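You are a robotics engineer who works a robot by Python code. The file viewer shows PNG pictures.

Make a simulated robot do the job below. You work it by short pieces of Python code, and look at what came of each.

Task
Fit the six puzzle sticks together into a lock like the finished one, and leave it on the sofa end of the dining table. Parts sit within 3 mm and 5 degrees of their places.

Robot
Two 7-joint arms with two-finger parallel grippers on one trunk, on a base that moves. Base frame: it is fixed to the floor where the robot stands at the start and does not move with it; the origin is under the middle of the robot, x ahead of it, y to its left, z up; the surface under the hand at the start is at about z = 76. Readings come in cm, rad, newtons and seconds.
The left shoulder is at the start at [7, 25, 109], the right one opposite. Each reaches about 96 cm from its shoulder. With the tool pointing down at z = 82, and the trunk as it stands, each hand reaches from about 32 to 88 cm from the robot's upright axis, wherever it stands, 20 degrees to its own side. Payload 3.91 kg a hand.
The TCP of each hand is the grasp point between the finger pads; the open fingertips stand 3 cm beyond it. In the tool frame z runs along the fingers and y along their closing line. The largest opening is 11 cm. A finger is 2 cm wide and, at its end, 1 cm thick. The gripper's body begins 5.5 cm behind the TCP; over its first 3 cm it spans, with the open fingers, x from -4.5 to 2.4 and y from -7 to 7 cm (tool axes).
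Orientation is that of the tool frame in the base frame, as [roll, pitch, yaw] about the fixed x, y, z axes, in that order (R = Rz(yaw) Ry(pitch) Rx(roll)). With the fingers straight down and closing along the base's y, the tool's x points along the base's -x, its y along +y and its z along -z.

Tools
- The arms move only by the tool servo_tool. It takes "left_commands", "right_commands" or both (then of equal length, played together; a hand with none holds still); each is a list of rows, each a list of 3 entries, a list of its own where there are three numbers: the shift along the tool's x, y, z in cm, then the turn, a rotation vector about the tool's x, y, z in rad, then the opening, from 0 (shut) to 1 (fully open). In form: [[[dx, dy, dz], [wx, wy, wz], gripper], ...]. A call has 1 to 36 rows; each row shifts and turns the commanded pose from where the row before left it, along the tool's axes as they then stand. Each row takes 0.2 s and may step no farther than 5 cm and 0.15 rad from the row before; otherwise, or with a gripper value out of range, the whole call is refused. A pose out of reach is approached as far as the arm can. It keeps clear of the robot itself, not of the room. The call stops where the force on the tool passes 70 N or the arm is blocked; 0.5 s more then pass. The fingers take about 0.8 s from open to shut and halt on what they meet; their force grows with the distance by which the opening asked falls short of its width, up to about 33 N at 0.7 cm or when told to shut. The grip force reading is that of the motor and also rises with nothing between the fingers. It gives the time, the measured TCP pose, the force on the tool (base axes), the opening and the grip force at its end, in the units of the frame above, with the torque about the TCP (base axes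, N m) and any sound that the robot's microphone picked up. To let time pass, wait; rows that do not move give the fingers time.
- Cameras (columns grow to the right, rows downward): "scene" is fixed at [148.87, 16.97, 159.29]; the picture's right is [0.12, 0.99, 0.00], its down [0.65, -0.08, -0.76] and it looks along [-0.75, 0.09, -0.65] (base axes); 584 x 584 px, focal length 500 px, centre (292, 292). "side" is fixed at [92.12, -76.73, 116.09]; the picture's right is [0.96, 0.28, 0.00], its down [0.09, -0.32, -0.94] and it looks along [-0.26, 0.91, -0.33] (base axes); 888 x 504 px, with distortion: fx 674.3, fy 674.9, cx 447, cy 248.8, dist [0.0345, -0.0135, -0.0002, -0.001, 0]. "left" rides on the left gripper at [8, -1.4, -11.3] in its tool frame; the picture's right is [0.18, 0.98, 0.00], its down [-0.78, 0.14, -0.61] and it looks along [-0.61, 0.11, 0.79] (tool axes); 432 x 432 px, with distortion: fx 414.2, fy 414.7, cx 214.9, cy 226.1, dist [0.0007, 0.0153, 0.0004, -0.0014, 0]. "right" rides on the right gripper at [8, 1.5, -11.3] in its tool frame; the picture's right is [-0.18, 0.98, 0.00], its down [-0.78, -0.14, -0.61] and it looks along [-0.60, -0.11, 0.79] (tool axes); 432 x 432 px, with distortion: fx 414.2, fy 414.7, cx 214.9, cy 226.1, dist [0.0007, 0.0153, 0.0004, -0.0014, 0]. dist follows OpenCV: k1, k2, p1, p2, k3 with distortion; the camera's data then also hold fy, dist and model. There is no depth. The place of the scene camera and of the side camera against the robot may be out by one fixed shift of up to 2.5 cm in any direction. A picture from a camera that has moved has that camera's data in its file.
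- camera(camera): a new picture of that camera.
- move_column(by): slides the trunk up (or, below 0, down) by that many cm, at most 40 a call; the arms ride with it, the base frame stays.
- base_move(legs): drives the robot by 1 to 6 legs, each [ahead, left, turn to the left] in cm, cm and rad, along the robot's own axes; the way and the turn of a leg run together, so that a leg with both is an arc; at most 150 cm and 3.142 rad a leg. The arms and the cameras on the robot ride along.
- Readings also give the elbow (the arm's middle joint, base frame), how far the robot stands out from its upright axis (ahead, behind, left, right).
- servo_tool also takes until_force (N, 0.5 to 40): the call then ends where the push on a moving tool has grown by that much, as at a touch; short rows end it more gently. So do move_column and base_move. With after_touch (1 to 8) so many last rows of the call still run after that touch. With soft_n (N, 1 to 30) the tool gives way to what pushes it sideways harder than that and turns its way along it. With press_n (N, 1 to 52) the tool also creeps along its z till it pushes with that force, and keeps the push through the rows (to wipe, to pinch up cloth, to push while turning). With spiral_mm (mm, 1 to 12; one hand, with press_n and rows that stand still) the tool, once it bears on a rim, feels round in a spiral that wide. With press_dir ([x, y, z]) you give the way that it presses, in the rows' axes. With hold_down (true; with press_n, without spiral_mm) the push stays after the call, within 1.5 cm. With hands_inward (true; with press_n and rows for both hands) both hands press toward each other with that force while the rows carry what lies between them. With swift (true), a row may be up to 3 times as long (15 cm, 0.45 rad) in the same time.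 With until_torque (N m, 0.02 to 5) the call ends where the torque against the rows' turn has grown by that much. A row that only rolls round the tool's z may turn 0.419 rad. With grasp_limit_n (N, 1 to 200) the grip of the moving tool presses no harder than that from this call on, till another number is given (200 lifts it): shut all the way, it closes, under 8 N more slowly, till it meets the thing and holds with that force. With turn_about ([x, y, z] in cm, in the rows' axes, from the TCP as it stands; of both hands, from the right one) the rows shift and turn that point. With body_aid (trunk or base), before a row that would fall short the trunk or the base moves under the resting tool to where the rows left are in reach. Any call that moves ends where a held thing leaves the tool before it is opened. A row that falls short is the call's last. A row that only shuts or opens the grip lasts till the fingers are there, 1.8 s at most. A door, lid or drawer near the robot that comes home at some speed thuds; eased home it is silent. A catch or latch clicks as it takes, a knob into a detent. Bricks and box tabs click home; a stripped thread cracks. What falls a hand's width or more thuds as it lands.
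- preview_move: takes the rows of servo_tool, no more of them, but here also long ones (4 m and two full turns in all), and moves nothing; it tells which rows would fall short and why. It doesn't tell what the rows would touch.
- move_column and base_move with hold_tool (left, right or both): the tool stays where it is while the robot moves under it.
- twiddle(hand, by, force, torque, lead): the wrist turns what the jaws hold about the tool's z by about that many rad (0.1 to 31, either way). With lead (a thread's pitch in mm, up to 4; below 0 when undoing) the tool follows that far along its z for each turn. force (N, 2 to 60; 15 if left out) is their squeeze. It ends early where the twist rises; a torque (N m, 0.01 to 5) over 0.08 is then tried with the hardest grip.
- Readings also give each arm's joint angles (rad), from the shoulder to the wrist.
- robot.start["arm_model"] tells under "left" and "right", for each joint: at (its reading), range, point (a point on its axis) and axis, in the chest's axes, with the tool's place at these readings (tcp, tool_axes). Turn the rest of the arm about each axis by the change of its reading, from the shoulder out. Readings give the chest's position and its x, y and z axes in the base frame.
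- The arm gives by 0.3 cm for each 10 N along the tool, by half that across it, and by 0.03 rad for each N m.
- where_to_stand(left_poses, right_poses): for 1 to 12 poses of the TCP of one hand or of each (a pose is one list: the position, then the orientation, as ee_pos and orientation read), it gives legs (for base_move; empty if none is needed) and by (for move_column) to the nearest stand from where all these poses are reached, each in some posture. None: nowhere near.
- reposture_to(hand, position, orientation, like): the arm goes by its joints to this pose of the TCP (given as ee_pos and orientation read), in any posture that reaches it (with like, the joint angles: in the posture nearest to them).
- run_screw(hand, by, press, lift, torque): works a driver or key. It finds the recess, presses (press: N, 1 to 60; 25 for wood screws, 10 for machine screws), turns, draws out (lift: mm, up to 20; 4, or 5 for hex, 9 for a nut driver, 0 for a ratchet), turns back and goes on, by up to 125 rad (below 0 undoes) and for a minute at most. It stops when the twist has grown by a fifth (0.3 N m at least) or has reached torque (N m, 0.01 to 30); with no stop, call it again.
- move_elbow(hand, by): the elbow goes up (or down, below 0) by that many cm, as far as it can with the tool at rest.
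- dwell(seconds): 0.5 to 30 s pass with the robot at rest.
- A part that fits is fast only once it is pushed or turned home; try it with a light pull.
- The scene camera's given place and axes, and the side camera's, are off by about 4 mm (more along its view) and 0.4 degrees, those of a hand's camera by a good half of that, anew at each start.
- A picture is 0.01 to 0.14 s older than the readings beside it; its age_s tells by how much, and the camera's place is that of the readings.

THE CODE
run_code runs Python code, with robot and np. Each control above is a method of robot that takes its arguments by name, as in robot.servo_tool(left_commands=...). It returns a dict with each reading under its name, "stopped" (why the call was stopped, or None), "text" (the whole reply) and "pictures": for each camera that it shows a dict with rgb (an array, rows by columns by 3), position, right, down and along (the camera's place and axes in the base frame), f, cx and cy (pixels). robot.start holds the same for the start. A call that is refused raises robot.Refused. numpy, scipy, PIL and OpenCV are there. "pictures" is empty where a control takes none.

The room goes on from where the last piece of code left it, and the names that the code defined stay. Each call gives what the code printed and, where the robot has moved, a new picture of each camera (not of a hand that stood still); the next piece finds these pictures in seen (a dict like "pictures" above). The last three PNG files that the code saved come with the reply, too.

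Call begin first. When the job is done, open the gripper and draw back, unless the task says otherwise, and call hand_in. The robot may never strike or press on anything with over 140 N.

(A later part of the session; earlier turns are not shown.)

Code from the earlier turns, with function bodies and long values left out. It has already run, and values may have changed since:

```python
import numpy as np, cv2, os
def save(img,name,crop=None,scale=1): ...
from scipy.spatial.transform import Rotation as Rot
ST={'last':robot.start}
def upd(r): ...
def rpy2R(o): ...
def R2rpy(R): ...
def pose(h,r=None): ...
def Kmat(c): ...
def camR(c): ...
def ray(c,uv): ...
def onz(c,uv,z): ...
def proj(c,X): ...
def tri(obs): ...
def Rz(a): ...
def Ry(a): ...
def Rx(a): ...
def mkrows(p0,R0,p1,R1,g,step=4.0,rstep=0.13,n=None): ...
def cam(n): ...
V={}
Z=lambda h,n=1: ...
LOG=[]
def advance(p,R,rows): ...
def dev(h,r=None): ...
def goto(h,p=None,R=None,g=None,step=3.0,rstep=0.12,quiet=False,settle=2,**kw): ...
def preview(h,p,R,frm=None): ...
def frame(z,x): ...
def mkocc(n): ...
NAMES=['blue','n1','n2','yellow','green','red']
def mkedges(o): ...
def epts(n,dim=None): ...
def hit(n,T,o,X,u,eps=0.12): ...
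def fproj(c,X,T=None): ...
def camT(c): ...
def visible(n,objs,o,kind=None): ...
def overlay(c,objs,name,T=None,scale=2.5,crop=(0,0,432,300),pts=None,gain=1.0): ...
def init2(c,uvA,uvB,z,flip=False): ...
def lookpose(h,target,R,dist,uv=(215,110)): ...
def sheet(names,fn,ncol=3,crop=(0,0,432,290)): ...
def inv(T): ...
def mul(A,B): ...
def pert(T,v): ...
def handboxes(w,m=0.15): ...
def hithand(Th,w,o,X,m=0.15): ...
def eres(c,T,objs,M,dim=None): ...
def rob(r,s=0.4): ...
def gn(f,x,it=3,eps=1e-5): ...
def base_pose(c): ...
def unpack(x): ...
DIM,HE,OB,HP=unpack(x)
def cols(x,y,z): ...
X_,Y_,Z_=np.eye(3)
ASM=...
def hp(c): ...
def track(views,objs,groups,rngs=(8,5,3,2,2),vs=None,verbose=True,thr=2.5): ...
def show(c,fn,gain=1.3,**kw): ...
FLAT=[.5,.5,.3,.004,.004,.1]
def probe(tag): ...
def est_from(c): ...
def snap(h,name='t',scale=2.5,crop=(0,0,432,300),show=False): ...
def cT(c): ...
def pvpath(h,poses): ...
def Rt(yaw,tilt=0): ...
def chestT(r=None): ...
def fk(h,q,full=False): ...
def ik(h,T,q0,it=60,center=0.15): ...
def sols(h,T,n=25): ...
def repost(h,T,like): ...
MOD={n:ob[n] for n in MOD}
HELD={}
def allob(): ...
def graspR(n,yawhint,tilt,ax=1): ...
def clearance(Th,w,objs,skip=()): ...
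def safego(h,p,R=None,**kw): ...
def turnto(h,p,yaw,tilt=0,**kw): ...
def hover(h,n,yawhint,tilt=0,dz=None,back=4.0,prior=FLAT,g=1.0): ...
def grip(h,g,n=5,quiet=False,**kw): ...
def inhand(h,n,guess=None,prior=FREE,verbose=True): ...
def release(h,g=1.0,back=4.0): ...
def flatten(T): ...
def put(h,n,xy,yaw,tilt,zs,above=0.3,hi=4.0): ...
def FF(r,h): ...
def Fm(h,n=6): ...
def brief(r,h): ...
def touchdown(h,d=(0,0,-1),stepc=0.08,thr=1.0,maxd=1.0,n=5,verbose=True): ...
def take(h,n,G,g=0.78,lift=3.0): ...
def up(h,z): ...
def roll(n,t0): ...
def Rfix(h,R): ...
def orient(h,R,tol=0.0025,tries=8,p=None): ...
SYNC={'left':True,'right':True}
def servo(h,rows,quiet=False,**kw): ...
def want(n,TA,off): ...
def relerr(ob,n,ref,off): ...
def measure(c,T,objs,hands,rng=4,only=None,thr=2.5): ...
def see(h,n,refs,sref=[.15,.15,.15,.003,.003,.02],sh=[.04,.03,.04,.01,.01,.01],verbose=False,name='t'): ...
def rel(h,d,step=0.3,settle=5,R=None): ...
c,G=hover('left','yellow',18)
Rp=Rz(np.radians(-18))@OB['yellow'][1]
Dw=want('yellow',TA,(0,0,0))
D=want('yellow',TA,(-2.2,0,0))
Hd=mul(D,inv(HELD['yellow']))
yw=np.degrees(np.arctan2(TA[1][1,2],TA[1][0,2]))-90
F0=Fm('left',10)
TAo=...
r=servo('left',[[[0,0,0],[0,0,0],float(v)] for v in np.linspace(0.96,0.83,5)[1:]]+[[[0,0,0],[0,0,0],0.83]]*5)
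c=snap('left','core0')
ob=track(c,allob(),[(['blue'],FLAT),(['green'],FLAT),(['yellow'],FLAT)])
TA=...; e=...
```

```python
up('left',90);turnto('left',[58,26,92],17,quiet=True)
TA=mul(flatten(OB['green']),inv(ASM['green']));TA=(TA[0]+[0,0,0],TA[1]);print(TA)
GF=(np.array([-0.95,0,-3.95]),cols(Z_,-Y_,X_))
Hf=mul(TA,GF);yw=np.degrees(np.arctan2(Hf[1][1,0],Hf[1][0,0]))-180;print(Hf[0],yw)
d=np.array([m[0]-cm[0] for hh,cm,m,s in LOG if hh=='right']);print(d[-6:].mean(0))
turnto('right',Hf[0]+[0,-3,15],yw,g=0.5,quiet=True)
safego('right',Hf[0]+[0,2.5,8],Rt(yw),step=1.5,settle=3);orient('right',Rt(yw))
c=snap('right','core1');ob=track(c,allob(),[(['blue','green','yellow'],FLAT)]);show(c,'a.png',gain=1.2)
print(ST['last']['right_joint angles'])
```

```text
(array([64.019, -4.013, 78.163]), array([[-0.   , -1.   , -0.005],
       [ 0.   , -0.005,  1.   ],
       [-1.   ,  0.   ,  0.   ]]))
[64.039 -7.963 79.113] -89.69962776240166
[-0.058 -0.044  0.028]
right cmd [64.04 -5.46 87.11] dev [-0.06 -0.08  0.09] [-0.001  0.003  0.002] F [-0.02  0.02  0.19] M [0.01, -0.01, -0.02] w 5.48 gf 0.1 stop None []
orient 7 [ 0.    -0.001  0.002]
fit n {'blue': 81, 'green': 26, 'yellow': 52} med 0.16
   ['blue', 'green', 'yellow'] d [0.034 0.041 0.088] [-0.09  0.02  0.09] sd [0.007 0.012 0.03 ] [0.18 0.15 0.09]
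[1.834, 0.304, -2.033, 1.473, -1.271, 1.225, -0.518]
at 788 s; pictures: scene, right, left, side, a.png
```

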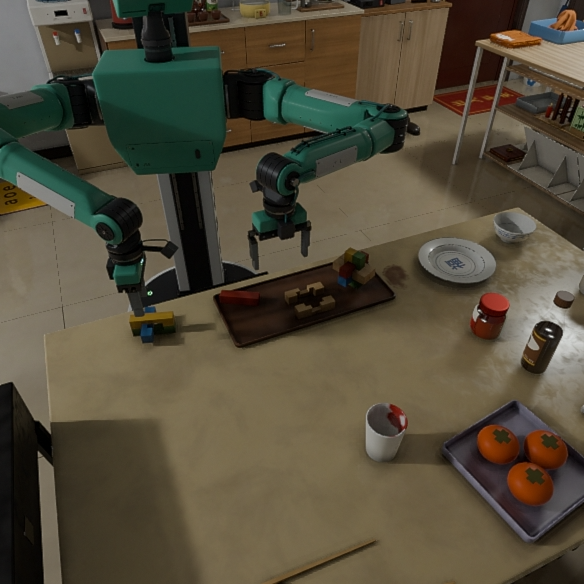

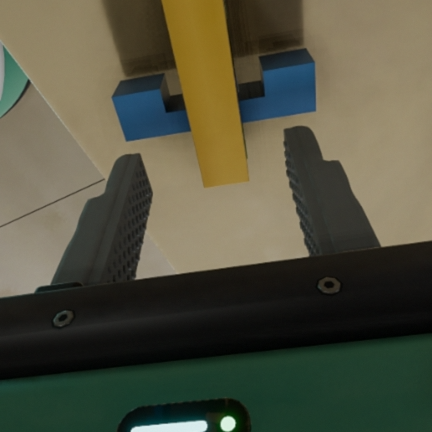

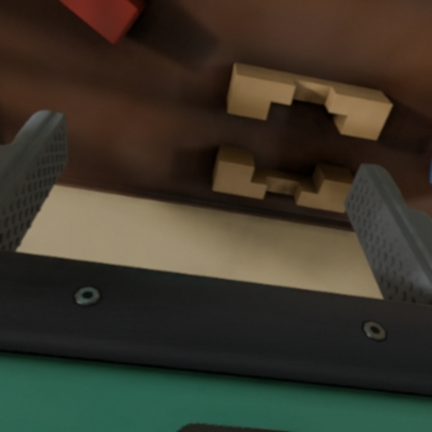

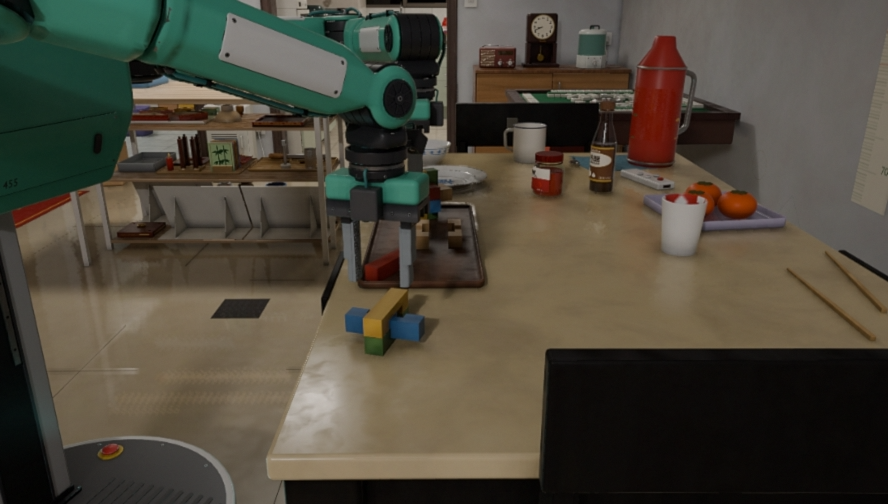

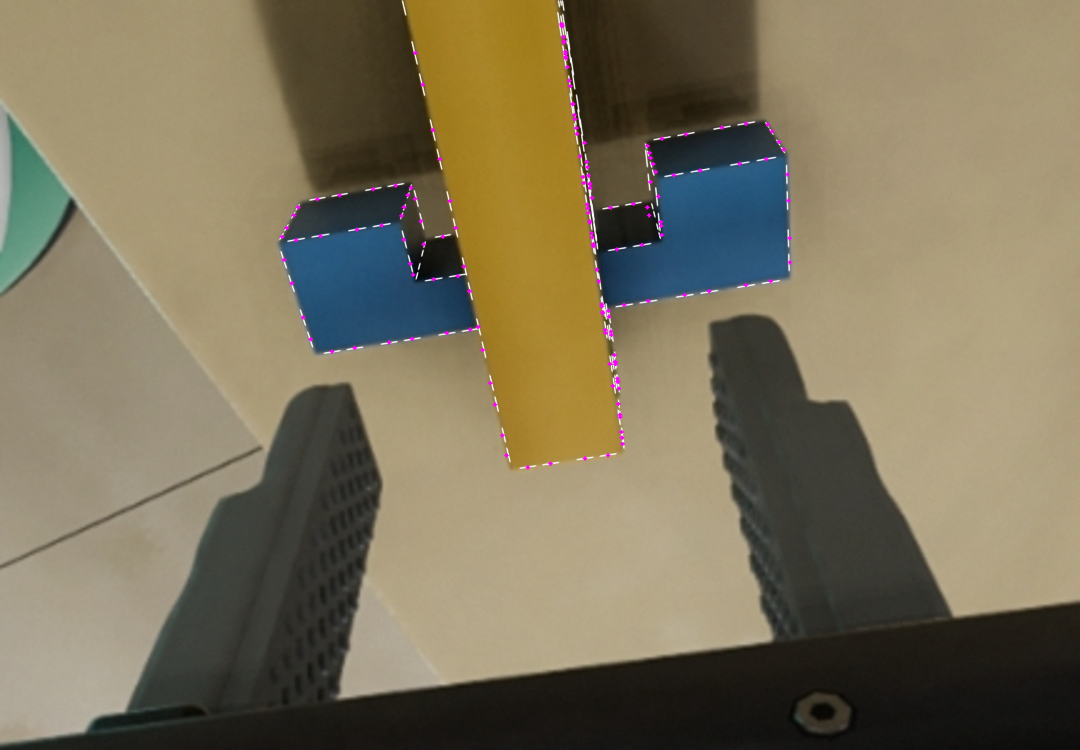

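```python
for n in ('blue','green','yellow'): OB[n]=ob[n]
w_=c['w']
for pt,uv in (((1,-w_/2,3),(350,383)),((-1,-w_/2,3),(381,483)),((1,w_/2,3),(710,323))):
    print(pt,fproj(c,np.array([pt],float),HE['right'])[0]*2.5+0.75,uv)
for pt,uv in (((1,-5.5,3),(165,286)),((-1,-5.5,3),(170,405)),((1,5.5,3),(903,409)),((-1,5.5,3),(860,510))):
    print('L',pt,fproj(V['l2'],np.array([pt],float),HE['left'])[0]*2.5+0.75,uv)
TA=mul(flatten(OB['green']),inv(ASM['green']));Hf=mul(TA,GF);print(Hf[0])
safego('right',Hf[0]+[0,0,5.2],g=0.36,step=1,settle=4)
F0=Fm('right',8);SYNC['right']=False
for dz in (4.2,3.4,3.0,2.4,1.6,0.8,0.3,0.05):
    r=goto('right',Hf[0]+[0,0,dz],step=0.3,quiet=True,settle=4);f=FF(r,'right')-F0;print(dz,f)
    if np.linalg.norm(f)>1.2: break
c=snap('right','core2');ob=track(c,allob(),[(['blue','green','yellow'],[.1,.1,.1,.004,.004,.02])]);show(c,'a.png',gain=1.3)
print(mul(inv(mul(ob['green'],inv(ASM['green']))),c['est'])[0])
```

```text
(1, -2.74, 3) [356.2   379.432] (350, 383)
(-1, -2.74, 3) [389.985 484.613] (381, 483)
(1, 2.74, 3) [705.617 321.358] (710, 323)
L (1, -5.5, 3) [169.479 284.056] (165, 286)
L (-1, -5.5, 3) [174.523 405.916] (170, 405)
L (1, 5.5, 3) [897.874 405.637] (903, 409)
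L (-1, 5.5, 3) [851.221 510.205] (860, 510)
[64.079 -7.924 79.2  ]
right cmd [64.08 -7.92 84.4 ] dev [-0.06 -0.1  -0.02] [-0.001 -0.001  0.005] F [0.12 0.23 0.24] M [0.0, 0.01, -0.01] w 3.97 gf 0.1 stop None []
4.2 [ 0.6   0.26 -0.59]
3.4 [-0.02  0.31 -0.01]
3.0 [0.4  0.22 0.18]
2.4 [ 0.2   0.43 -0.2 ]
1.6 [ 0.04  0.13 -0.12]
0.8 [0.17 0.1  0.01]
0.3 [ 0.05  0.13 -0.2 ]
0.05 [-0.08  0.1  -0.13]
fit n {'blue': 80, 'green': 19, 'yellow': 41} med 0.20
   ['blue', 'green', 'yellow'] d [-0.001 -0.031  0.035] [ 0.02 -0.08  0.05] sd [0.004 0.005 0.012] [0.15 0.11 0.06]
[-0.928  0.051 -3.912]
at 802 s; pictures: scene, right, side, a.png
```

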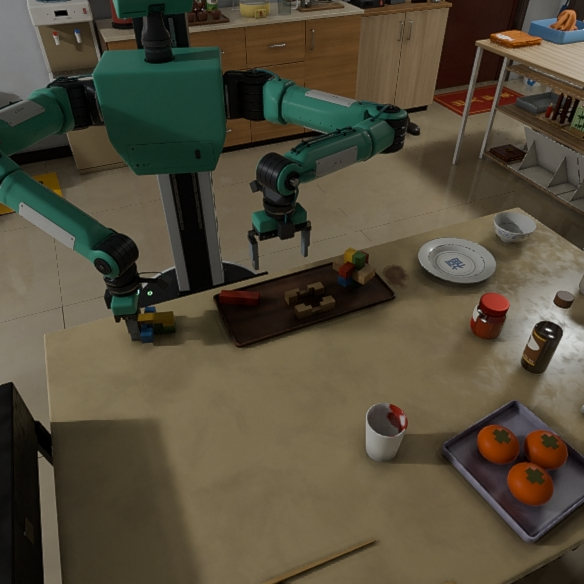

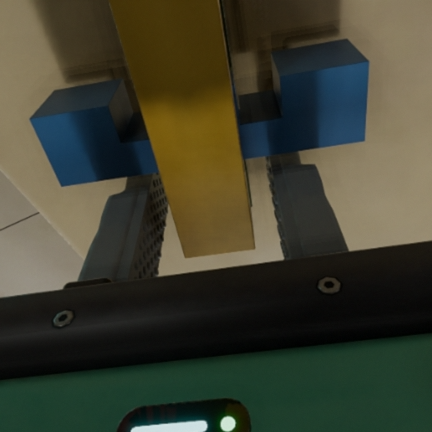

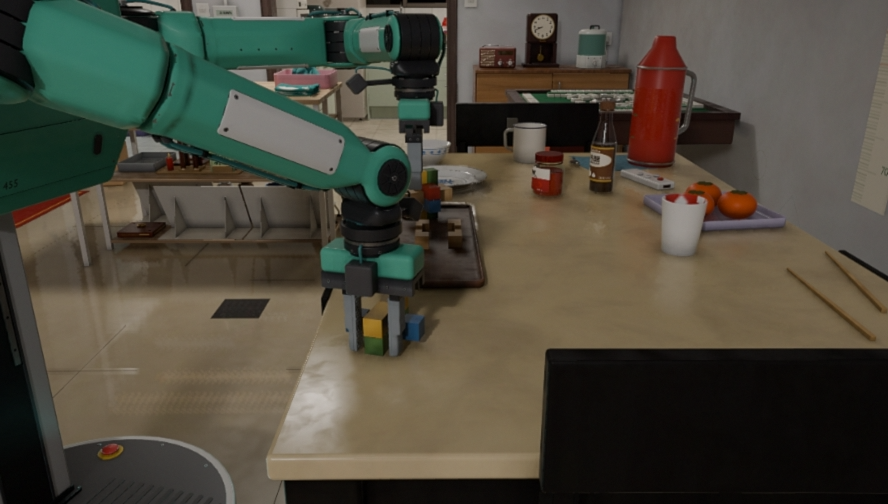

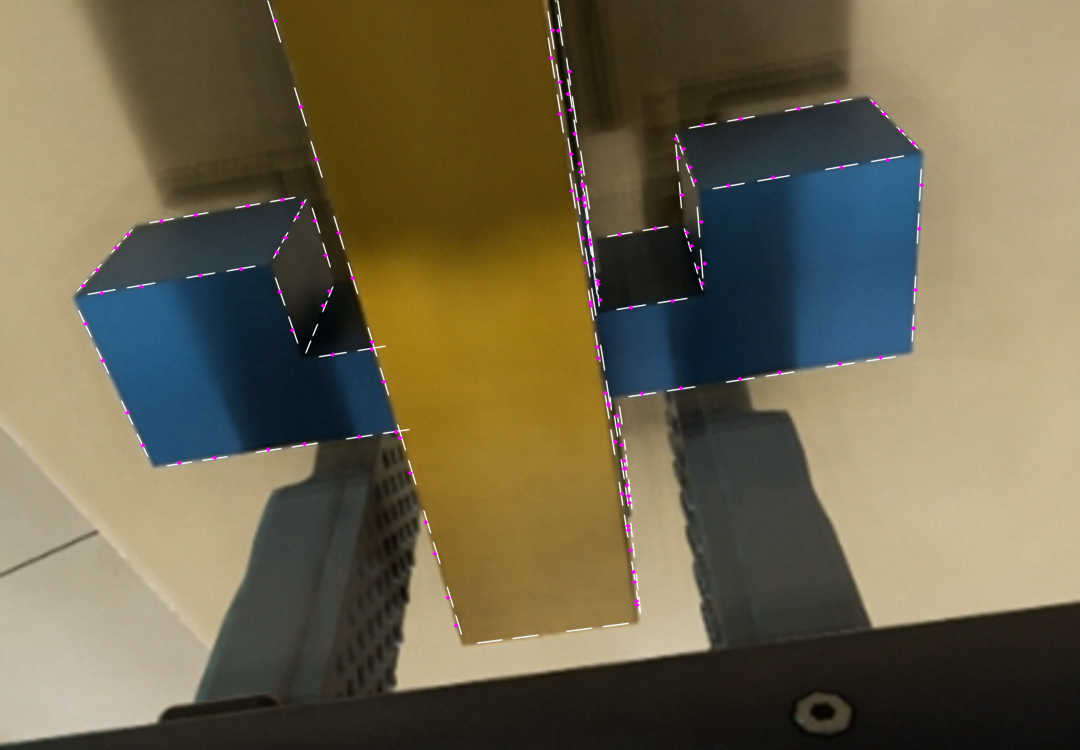

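```python
for n in ('blue','green','yellow'): OB[n]=ob[n]
r=servo('right',[[[0,0,0],[0,0,0],float(v)] for v in np.linspace(0.36,0.12,9)[1:]]+[[[0,0,0],[0,0,0],0.12]]*5)
r=rel('right',[0,0,0.6],step=0.1);brief(r,'right')
CORE=['green','yellow','blue']
c=snap('right','core3');ob=allob()
for n in CORE: ob[n]=(ob[n][0]+[0,0,0.6],ob[n][1])
ob=track(c,ob,[(CORE,[.2,.2,.2,.02,.02,.02])]);show(c,'a.png',gain=1.3)
save(cam('side')['rgb'],'b.png',(300,250,480,380),5)
```

```text
right cmd [64.08 -7.92 79.25] dev [-0.06  0.03 -0.02] [0.004 0.002 0.004] F [0.07 0.15 1.36] M [0.06, -0.04, 0.0] w 2.31 gf 31.9 stop None []
right cmd [64.08 -7.92 79.85] dev [-0.17 -0.08 -0.03] [0.003 0.003 0.004] F [ 0.22  0.   -1.05] M [-0.04, -0.01, 0.02] w 2.31 gf 32.4 stop None []
fit n {'blue': 76, 'green': 11, 'yellow': 26} med 0.19
   ['green', 'yellow', 'blue'] d [-0.101 -0.    -0.   ] [ 0.22  0.88 -0.41] sd [0.004 0.005 0.011] [0.2  0.12 0.06]
at 808 s; pictures: scene, right, side, a.png, b.png
```

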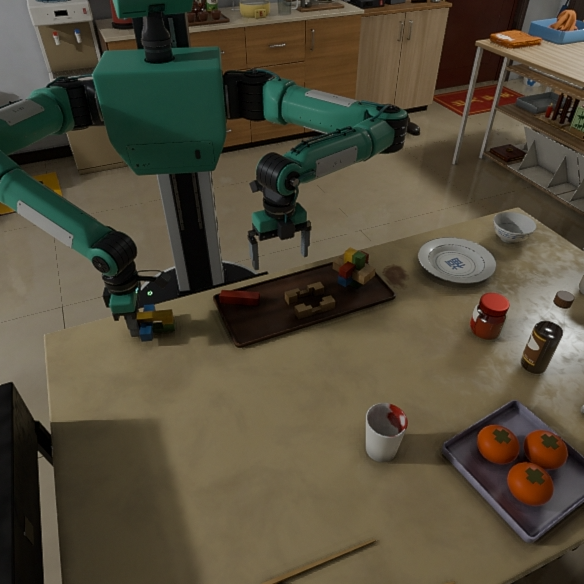

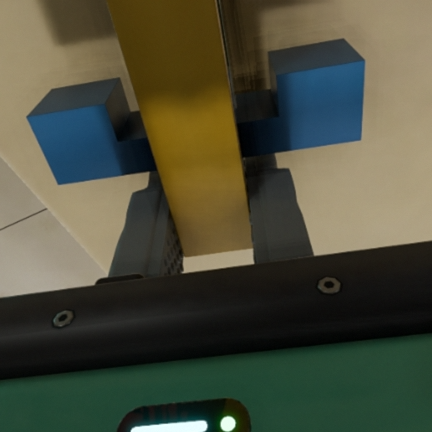

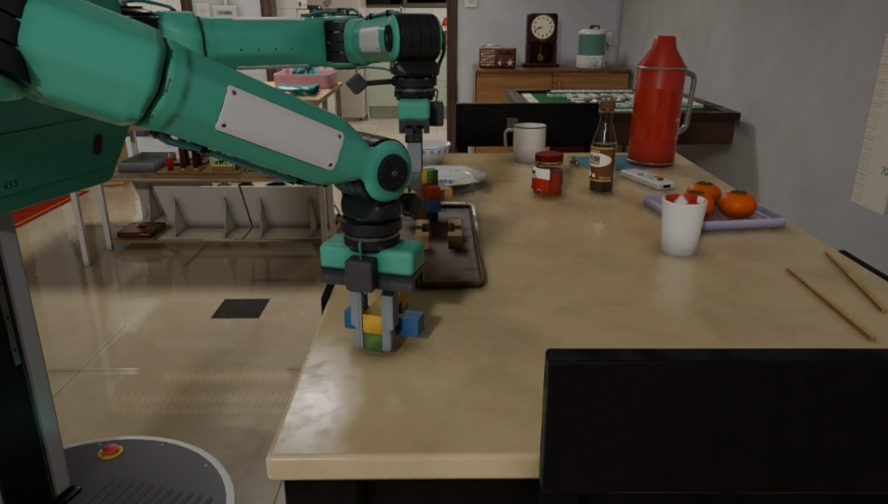

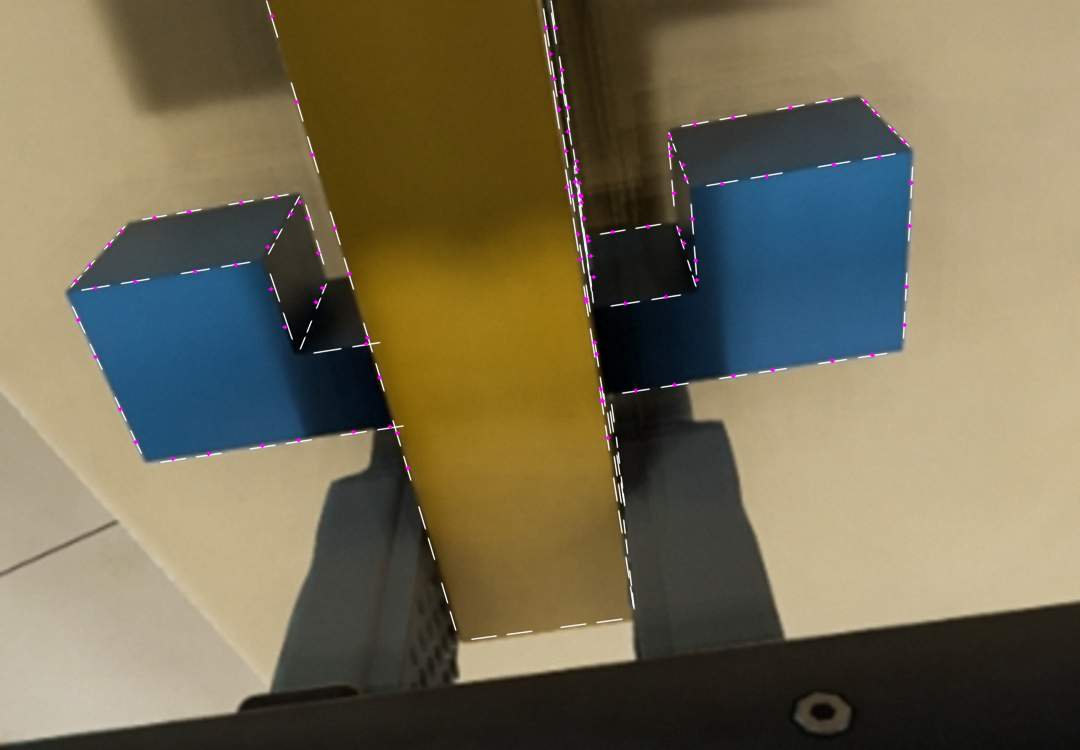

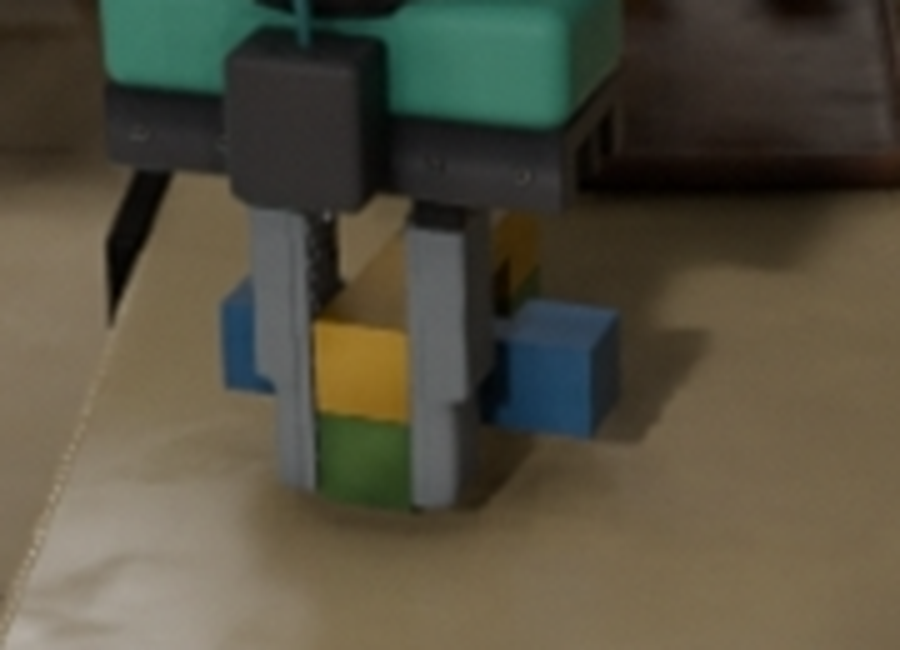

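```python
for n in CORE: HELD[n]=mul(inv(c['est']),ob[n])
SYNC['right']=True
safego('right',[64,-8,86],step=0.8,quiet=True,settle=0)
r=safego('right',[63,-7,85],Rt(-90,90),rstep=0.06,settle=4);print(r['right_joint angles'],r['right_elbow'])
orient('right',Rt(-90,90),tol=0.003,tries=5)
c=snap('right','core4');ob=allob()
for n in CORE: ob[n]=mul(c['est'],HELD[n])
ob['blue']=(ob['blue'][0]-[0,0,0.2],ob['blue'][1])
ob=track(c,ob,[(['green','yellow'],[.03,.03,.03,.005,.005,.005]),(['blue'],[.05,.05,.3,.02,.02,.02])]);show(c,'a.png',gain=1.3)
e,w,TA=relerr(ob,'blue','green',(0,0,0));print(e,np.degrees(w),TA)
```

```text
right cmd [63. -7. 85.] dev [-0.16 -0.14  0.03] [ 0.003 -0.002  0.005] F [-0.28 -0.09 -0.67] M [0.03, 0.01, 0.0] w 2.31 gf 32.4 stop None []
[0.925, 0.672, -1.182, 1.447, -0.394, 0.878, -1.712] [33.07, -48.26, 90.12]
orient 1 [ 0.002 -0.    -0.001]
fit n {'blue': 80, 'green': 12, 'yellow': 25} med 0.19
   ['green', 'yellow'] d [-0.003 -0.011 -0.   ] [ 0.03 -0.2   0.11] sd [0.009 0.026 0.03 ] [0.28 0.16 0.22]
   ['blue'] d [-0.03  -0.025 -0.095] [-0.14 -0.85 -0.24] sd [0.005 0.012 0.005] [0.2  0.11 0.25]
[-0.044  0.035 -0.059] [-0.142  0.158 -0.267] (array([62.875, -6.092, 88.973]), array([[-0.005, -1.   ,  0.002],
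       [ 1.   , -0.005,  0.   ],
       [-0.   ,  0.002,  1.   ]]))
at 818 s; pictures: scene, right, side, a.png
```

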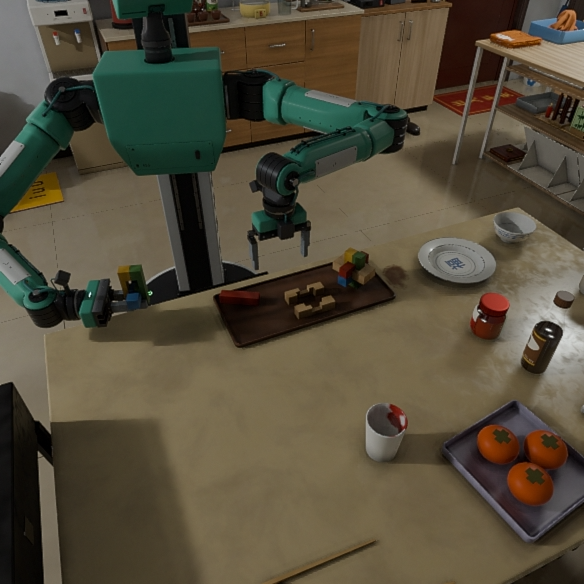

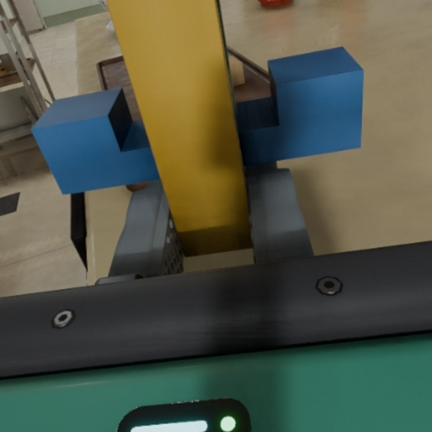

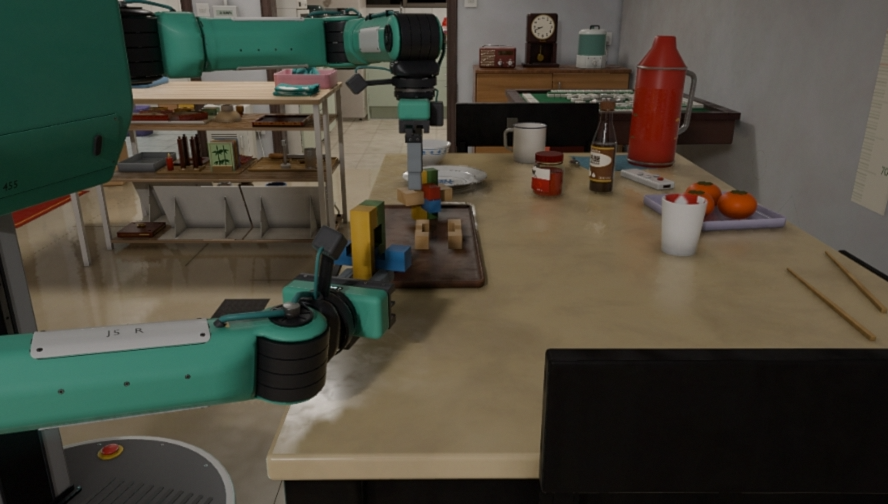

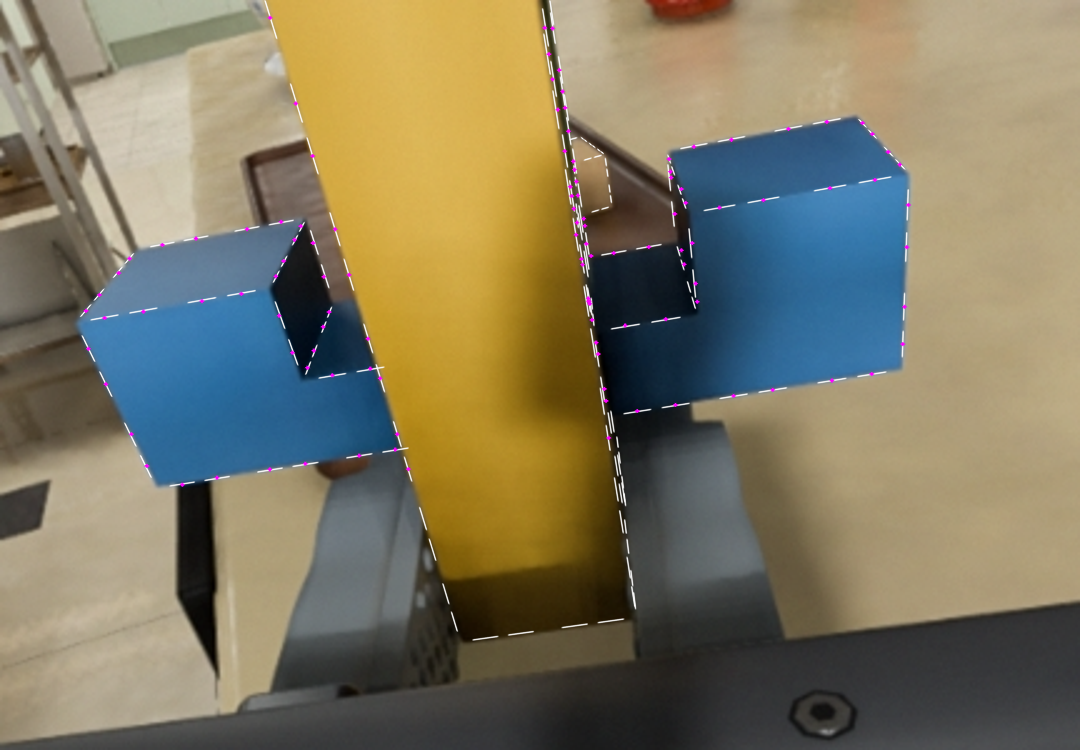

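```python
for n in CORE: OB[n]=ob[n]
AC=TA[0].copy()
up('left',100)
vs=[]
for i,(yw,tl,d,tg) in enumerate([(0,0,21,(0,0,2.5)),(0,-35,21,(0,0,1)),(-60,0,21,(0,0,2.5))]):
    R=Rt(yw,tl);p=lookpose('left',AC+tg,R,d,uv=(215,130))
    print(p,clearance((p,R),11,allob()))
    turnto('left',p,yw,tl,quiet=True,settle=4,step=2);vs.append(snap('left','cv%d'%i))
ob=track(vs,allob(),[(CORE,[.3,.3,.3,.02,.02,.02])],vs=[.07]*3+[.002]*3)
ob=track(vs,ob,[([n],[.1,.1,.1,.02,.02,.02]) for n in CORE],vs=[.07]*3+[.002]*3,rngs=(5,3,2,2))
for n in ('blue','yellow'):
    e,w,TA=relerr(ob,n,'green',(0,0,0));print(n,e,np.degrees(w))
print(TA)
for v,fn in zip(vs,('a.png','b.png','c.png')): show(v,fn,gain=1.2)
```

```text
[62.161 -6.225 99.218] {}
[57.847 -6.225 95.908] {}
[62.402 -5.54  99.218] {}
fit n {'blue': 139, 'green': 170, 'yellow': 121} med 0.27
   ['green', 'yellow', 'blue'] d [ 0.021 -0.161 -0.202] [ 0.78 -0.15  0.03] sd [0.014 0.008 0.031] [0.1  0.09 0.1 ]
fit n {'blue': 137, 'green': 153, 'yellow': 120} med 0.15
   ['green'] d [-0.014 -0.068  0.031] [-0.59 -0.22 -0.23] sd [0.017 0.011 0.031] [0.12 0.18 0.35]
   ['yellow'] d [-0.017  0.022  0.064] [-0.11  0.03  0.1 ] sd [0.022 0.013 0.032] [0.19 0.24 0.43]
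   ['blue'] d [-0.023  0.014  0.049] [-0.2  -0.01  0.01] sd [0.015 0.011 0.034] [0.33 0.18 0.12]
blue [ 0.05   0.044 -0.054] [ 0.066 -0.231 -0.032]
yellow [ 0.079  0.032 -0.004] [ 0.281 -1.004  0.275]
(array([62.876, -6.326, 88.815]), array([[-0.001, -1.   , -0.004],
       [ 1.   , -0.001, -0.003],
       [ 0.003, -0.005,  1.   ]]))
at 829 s; pictures: scene, right, left, side, a.png, b.png, c.png
```

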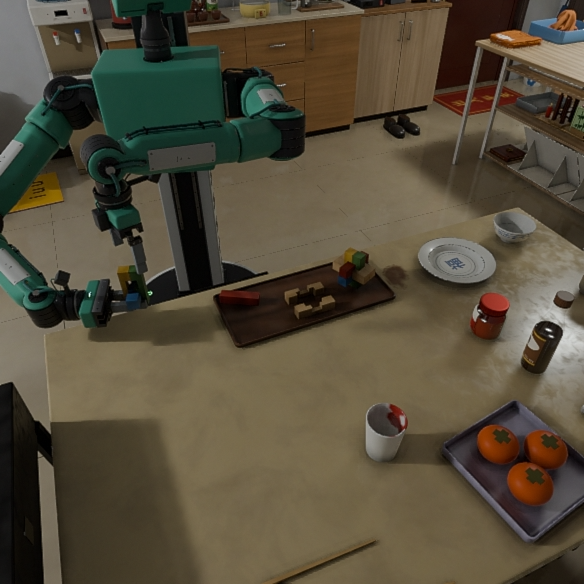

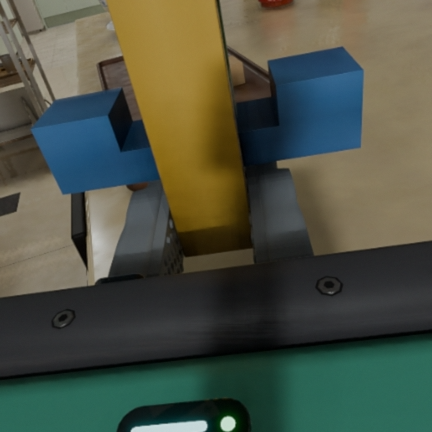

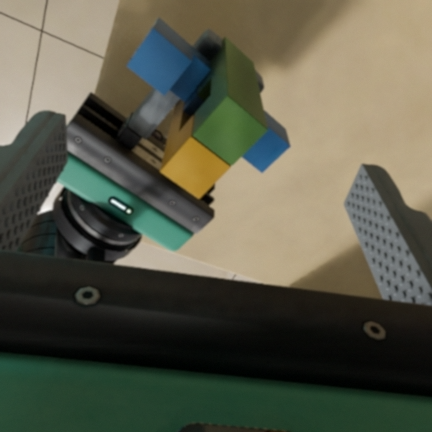

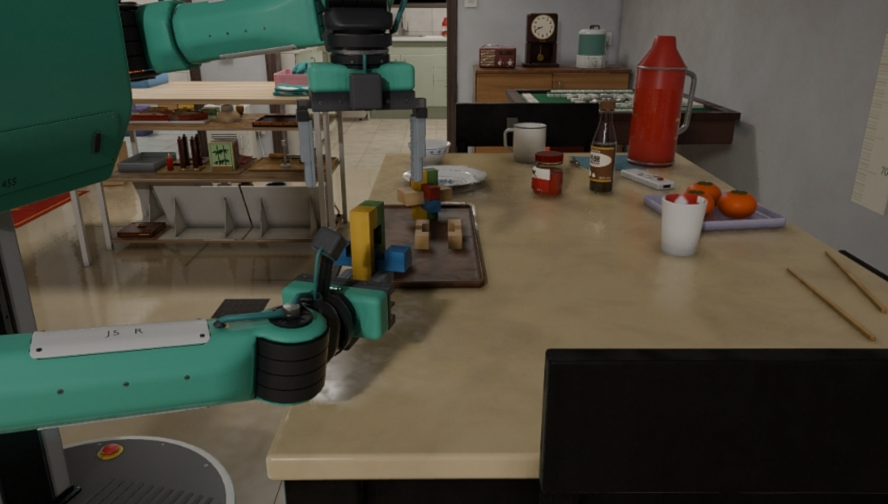

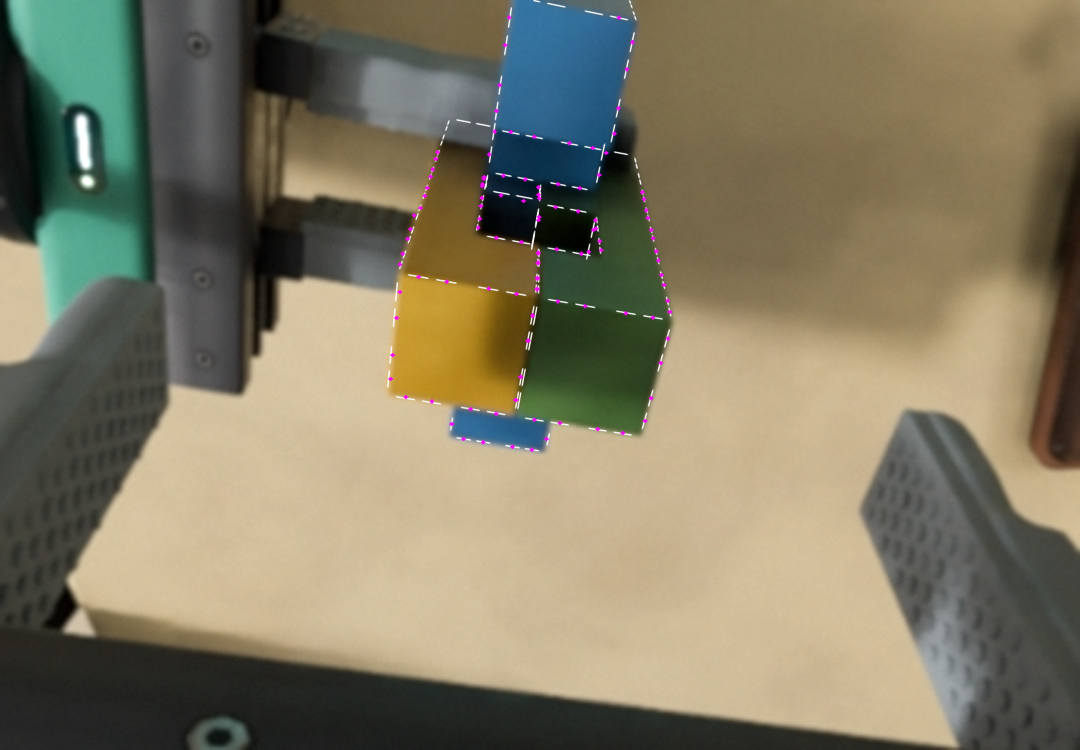

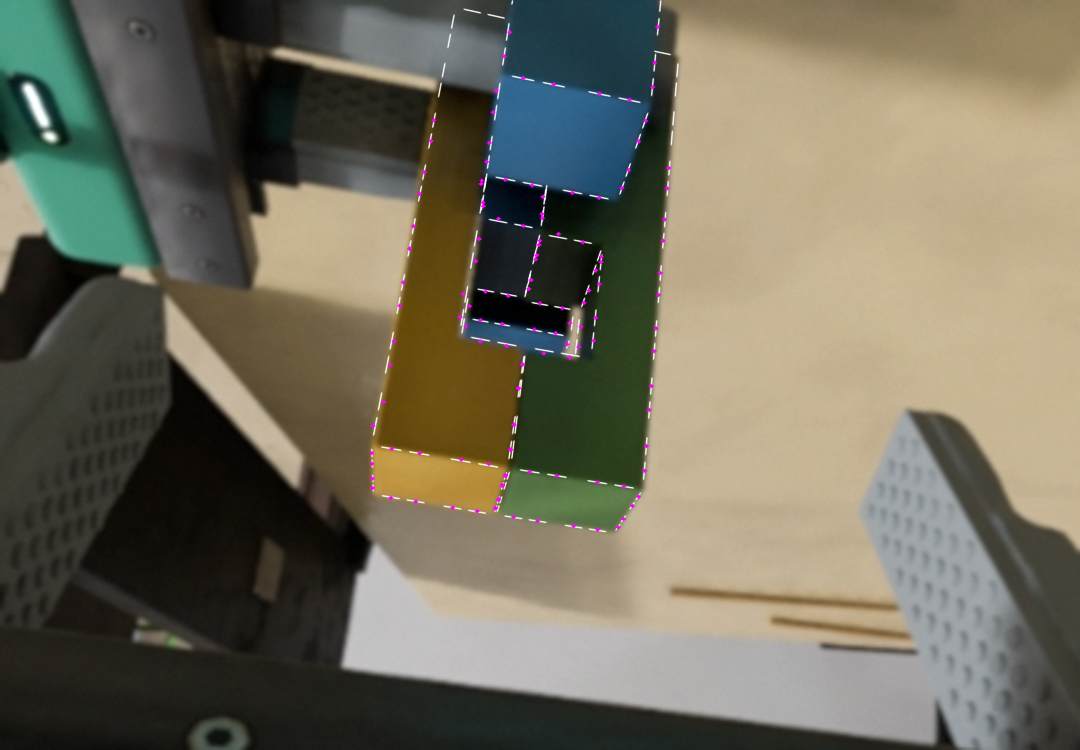

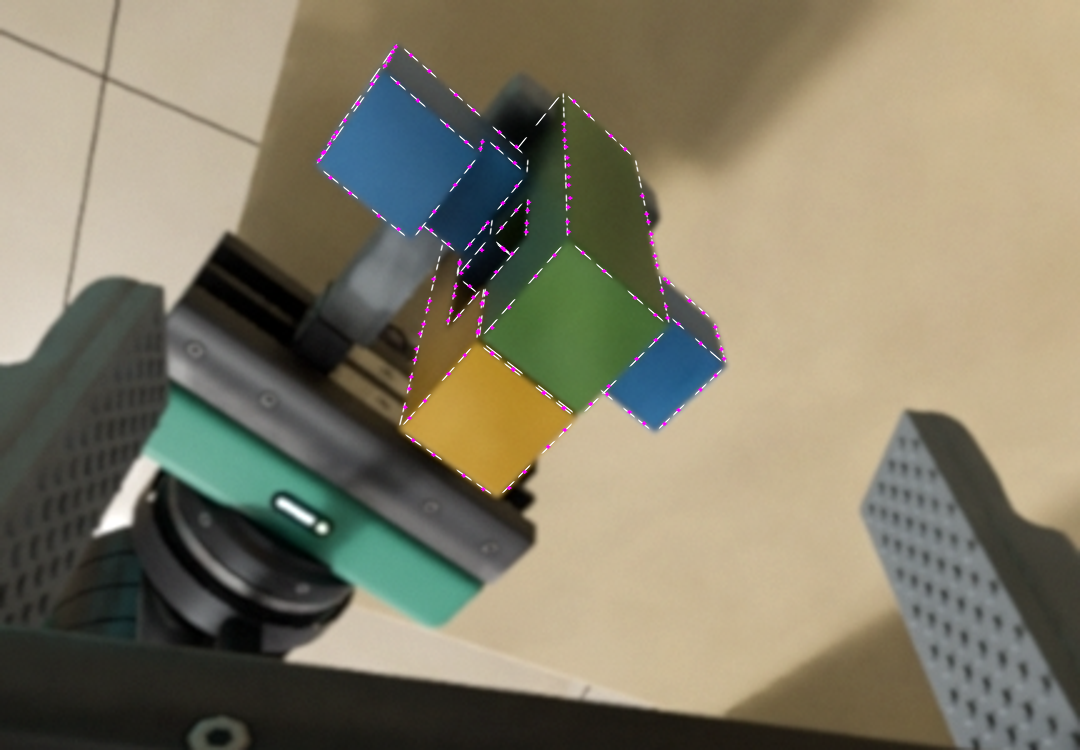

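```python
ASM0=dict(ASM)
ASM['yellow']=(np.array([-1.18,0,0]),ASM0['yellow'][1]);ASM['green']=(np.array([1.18,0,0]),ASM0['green'][1])
TAy=mul(ob['yellow'],inv(ASM['yellow']));TAg=mul(ob['green'],inv(ASM['green']))
TA=((TAy[0]+TAg[0])/2,Rot.from_matrix([TAy[1],TAg[1]]).mean().as_matrix())
o2=allob();o2['blue']=ob['blue']
for n in ('yellow','green'): o2[n]=mul(TA,ASM[n])
ob=track(vs,o2,[(['green','yellow'],[.1,.1,.1,.02,.02,.02]),(['blue'],[.1,.1,.1,.02,.02,.02])],vs=[.07]*3+[.002]*3,rngs=(5,3,2,2))
e,w,TA=relerr(ob,'blue','green',(0,0,0));print(e,np.degrees(w),TA[0],np.degrees(R2rpy(TA[1])))
for n in CORE: OB[n]=ob[n]
turnto('left',[60,12,99],0,quiet=True);turnto('left',[57,30,88],17,quiet=True)
c,G=hover('left','n1',17,dz=2.2);OB['n1']=flatten(OB['n1'])
orient('left',G[1])
c=take('left','n1',G);show(c,'b.png');up('left',92)
D=want('n1',TA,(0,2.2,1.7));Hd=mul(D,inv(HELD['n1']));print(Hd[0],np.degrees(R2rpy(Hd[1])))
print(pvpath('left',[(Hd[0]+[-2,10,8],Rt(0)),(Hd[0]+[-2,0,8],Rt(0)),(Hd[0],Rt(0)),(Hd[0]+[2.2,0,0],Rt(0)),(Hd[0]+[2.2,0,-1.8],Rt(0))]))
```

```text
fit n {'blue': 146, 'green': 153, 'yellow': 123} med 0.21
   ['green', 'yellow'] d [ 0.006 -0.024  0.017] [-0.17 -0.19 -0.3 ] sd [0.015 0.009 0.03 ] [0.1  0.15 0.19]
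   ['blue'] d [-0.009  0.004  0.025] [0.04 0.08 0.03] sd [0.014 0.011 0.032] [0.32 0.17 0.12]
[ 0.031  0.041 -0.055] [0.194 0.055 0.161] [62.863 -6.311 88.841] [-0.309 -0.503 89.919]
fit n {'n1': 86} med 0.15
   ['n1'] d [0.065 0.022 0.093] [ 0.15 -0.29  0.07] sd [0.01  0.007 0.024] [0.2  0.17 0.11]
grasp at [57.005 31.926 79.94 ] yaw 16.9 piece [57.005 31.926 77.74 ] clear {'n1': 0.7, 'blue_m': 1.36, 'red_m': 1.34}
orient 5 [-0.001 -0.001  0.002]
left cmd [57.04 31.95 79.93] dev [-0.01 -0.04 -0.04] [-0.003  0.004  0.002] F [-0.04 -0.04 -0.19] M [0.0, 0.04, 0.01] w 9.54 gf 32.4 stop None []
fit n {'n1': 77} med 0.09
   ['n1'] d [-0.001 -0.004 -0.084] [ 0.66 -0.84 -0.02] sd [0.012 0.008 0.025] [0.29 0.22 0.16]
in hand n1 [ 0.002 -0.003  2.284] long axis [-0.     1.    -0.007] z axis [-1.    -0.    -0.017]
[59.483 -6.322 92.806] [179.881  -0.683 179.937]
every row is in reach
at 853 s; pictures: scene, right, left, side, b.png
```

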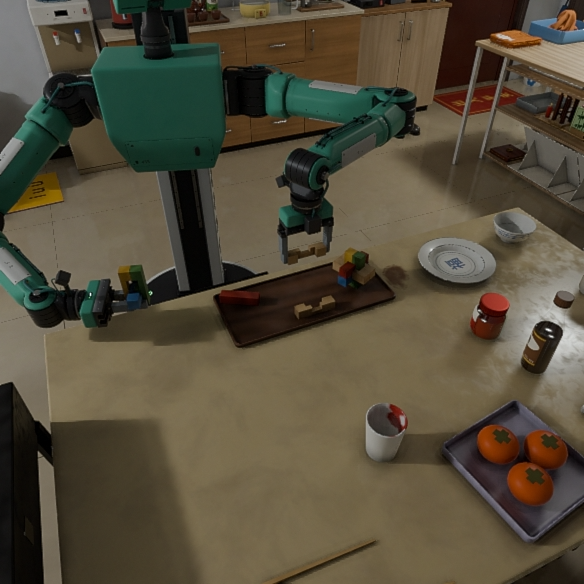

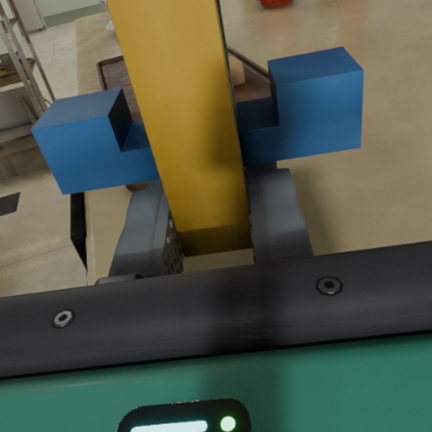

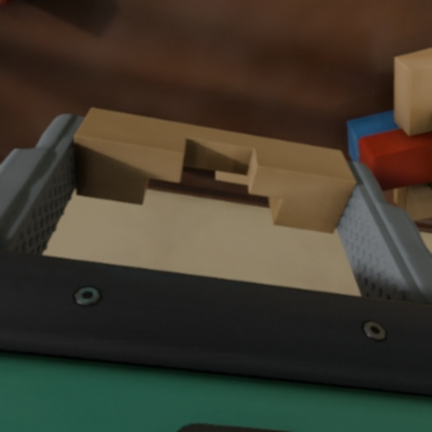

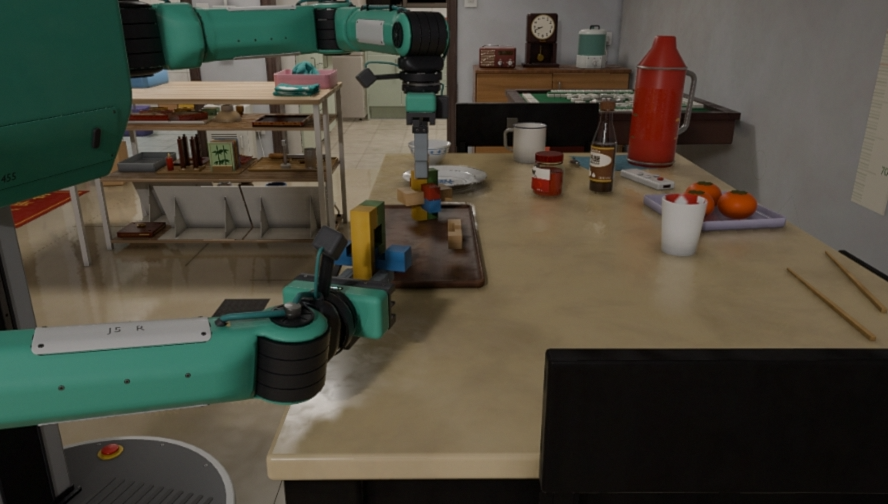

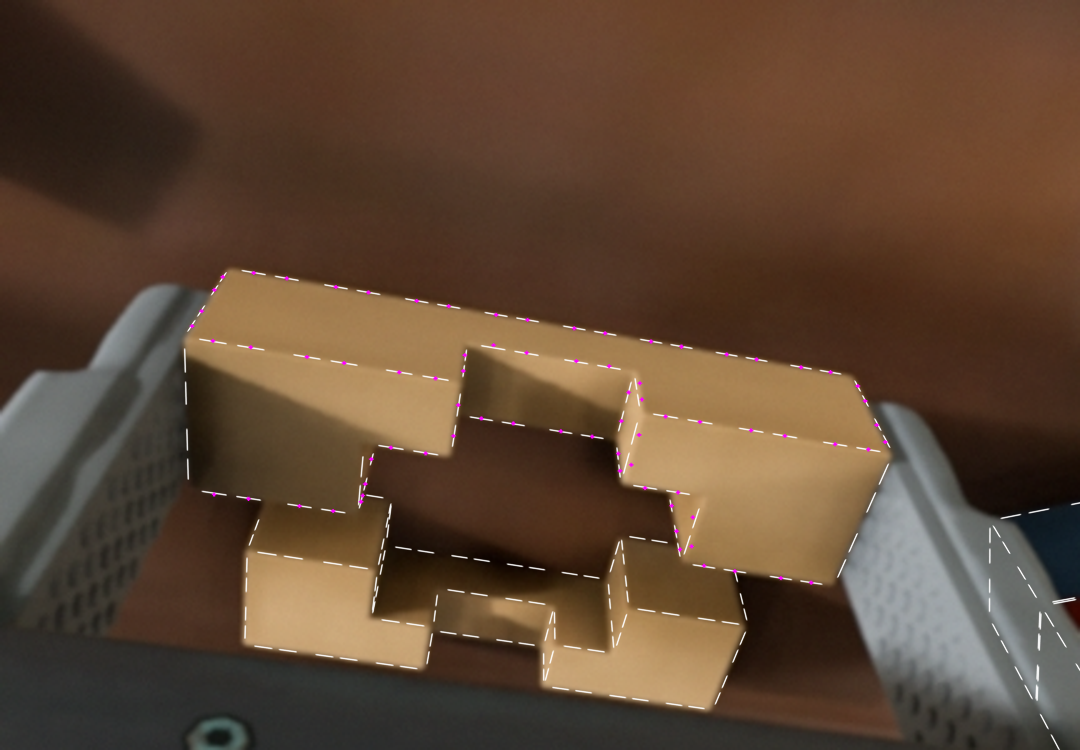

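```python
turnto('left',Hd[0]+[-2,10,8],0,quiet=True,settle=0);safego('left',Hd[0]+[-1,0,7],quiet=True,step=2)
safego('left',Hd[0]+[-0.3,0,0.6],step=0.7,settle=4)
RW=Rot.from_rotvec([-0.005,-0.003,0]).as_matrix()@Rt(0)
orient('left',RW,tol=0.003);SYNC['left']=False
PLACED=['blue']
def see2(n,verbose=False,sh=[.03,.02,.03,.008,.008,.008],sp=[.12,.12,.12,.006,.006,.006],keep=True):
    cl=snap('left','L');cr=snap('right','R');ob=allob();ob[n]=mul(cl['est'],HELD[n])
    for m in NAMES:
        if m not in ['green','yellow',n]+PLACED: ob.pop(m)
    for m in MOD: ob.pop(m)
    vsg=[.2]*3+[.004]*3
    g0=['green','yellow']+PLACED
    ob=track([cl],ob,[([n],sh),(g0,sp)],verbose=False,rngs=(7,4,2))
    # second camera: start from its own fit to the fixed pieces
    o3=track([cr],ob,[(g0+[n],[.25]*3+[.004]*3)],verbose=False,rngs=(10,6,3))
    cr['est']=mul(mul(ob['green'],inv(o3['green'])),cr['est'])
    ob=track([cl,cr],ob,[([n],sh),(['green','yellow'],[.03]*3+[.004]*3)]+[([m],[.04]*3+[.012]*3) for m in PLACED],vs=[.05]*3+[.003]*3,verbose=verbose,rngs=(5,3,2,2))
    e,w,TAo=relerr(ob,n,'green',(0,0,0));s='rel %s %s %s'%(n,e,np.degrees(w).round(2))
    for m in PLACED:
        e2,w2,_=relerr(ob,m,'green',(0,0,0));s+=' | %s %s %s'%(m,e2,np.degrees(w2).round(1))
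    print(s)
    if keep:
        for m in g0: OB[m]=ob[m]
        OB[n]=ob[n]
    return e,w,TAo
def show2(): show(V['L'],'a.png',gain=1.2);show(V['R'],'b.png',gain=1.2)
e,w,TAo=see2('n1',verbose=True);show2()
```

```text
left cmd [59.18 -6.32 93.41] dev [ 0.07 -0.24  0.29] [-0.003  0.001  0.004] F [-0.06  0.09 -0.33] M [0.01, -0.02, 0.03] w 9.54 gf 31.9 stop None []
orient 4 [-0.002 -0.002 -0.001]
fit n {'n1': 82, 'green': 36, 'yellow': 44, 'blue': 98} med 0.21
   ['n1'] d [ 0.02   0.005 -0.041] [0.3  0.25 0.16] sd [0.009 0.009 0.016] [0.14 0.24 0.1 ]
   ['green', 'yellow'] d [-0.017 -0.     0.008] [-0.02  0.21  0.01] sd [0.011 0.01  0.02 ] [0.18 0.15 0.18]
   ['blue'] d [-0.008 -0.007  0.028] [-0.23  0.01 -0.07] sd [0.01  0.017 0.018] [0.23 0.15 0.21]
rel n1 [-0.086  2.418  2.363] [-0.7   0.37  0.19] | blue [ 0.025  0.027 -0.036] [-0.   0.3  0.1]
at 865 s; pictures: scene, right, left, side, a.png, b.png
```

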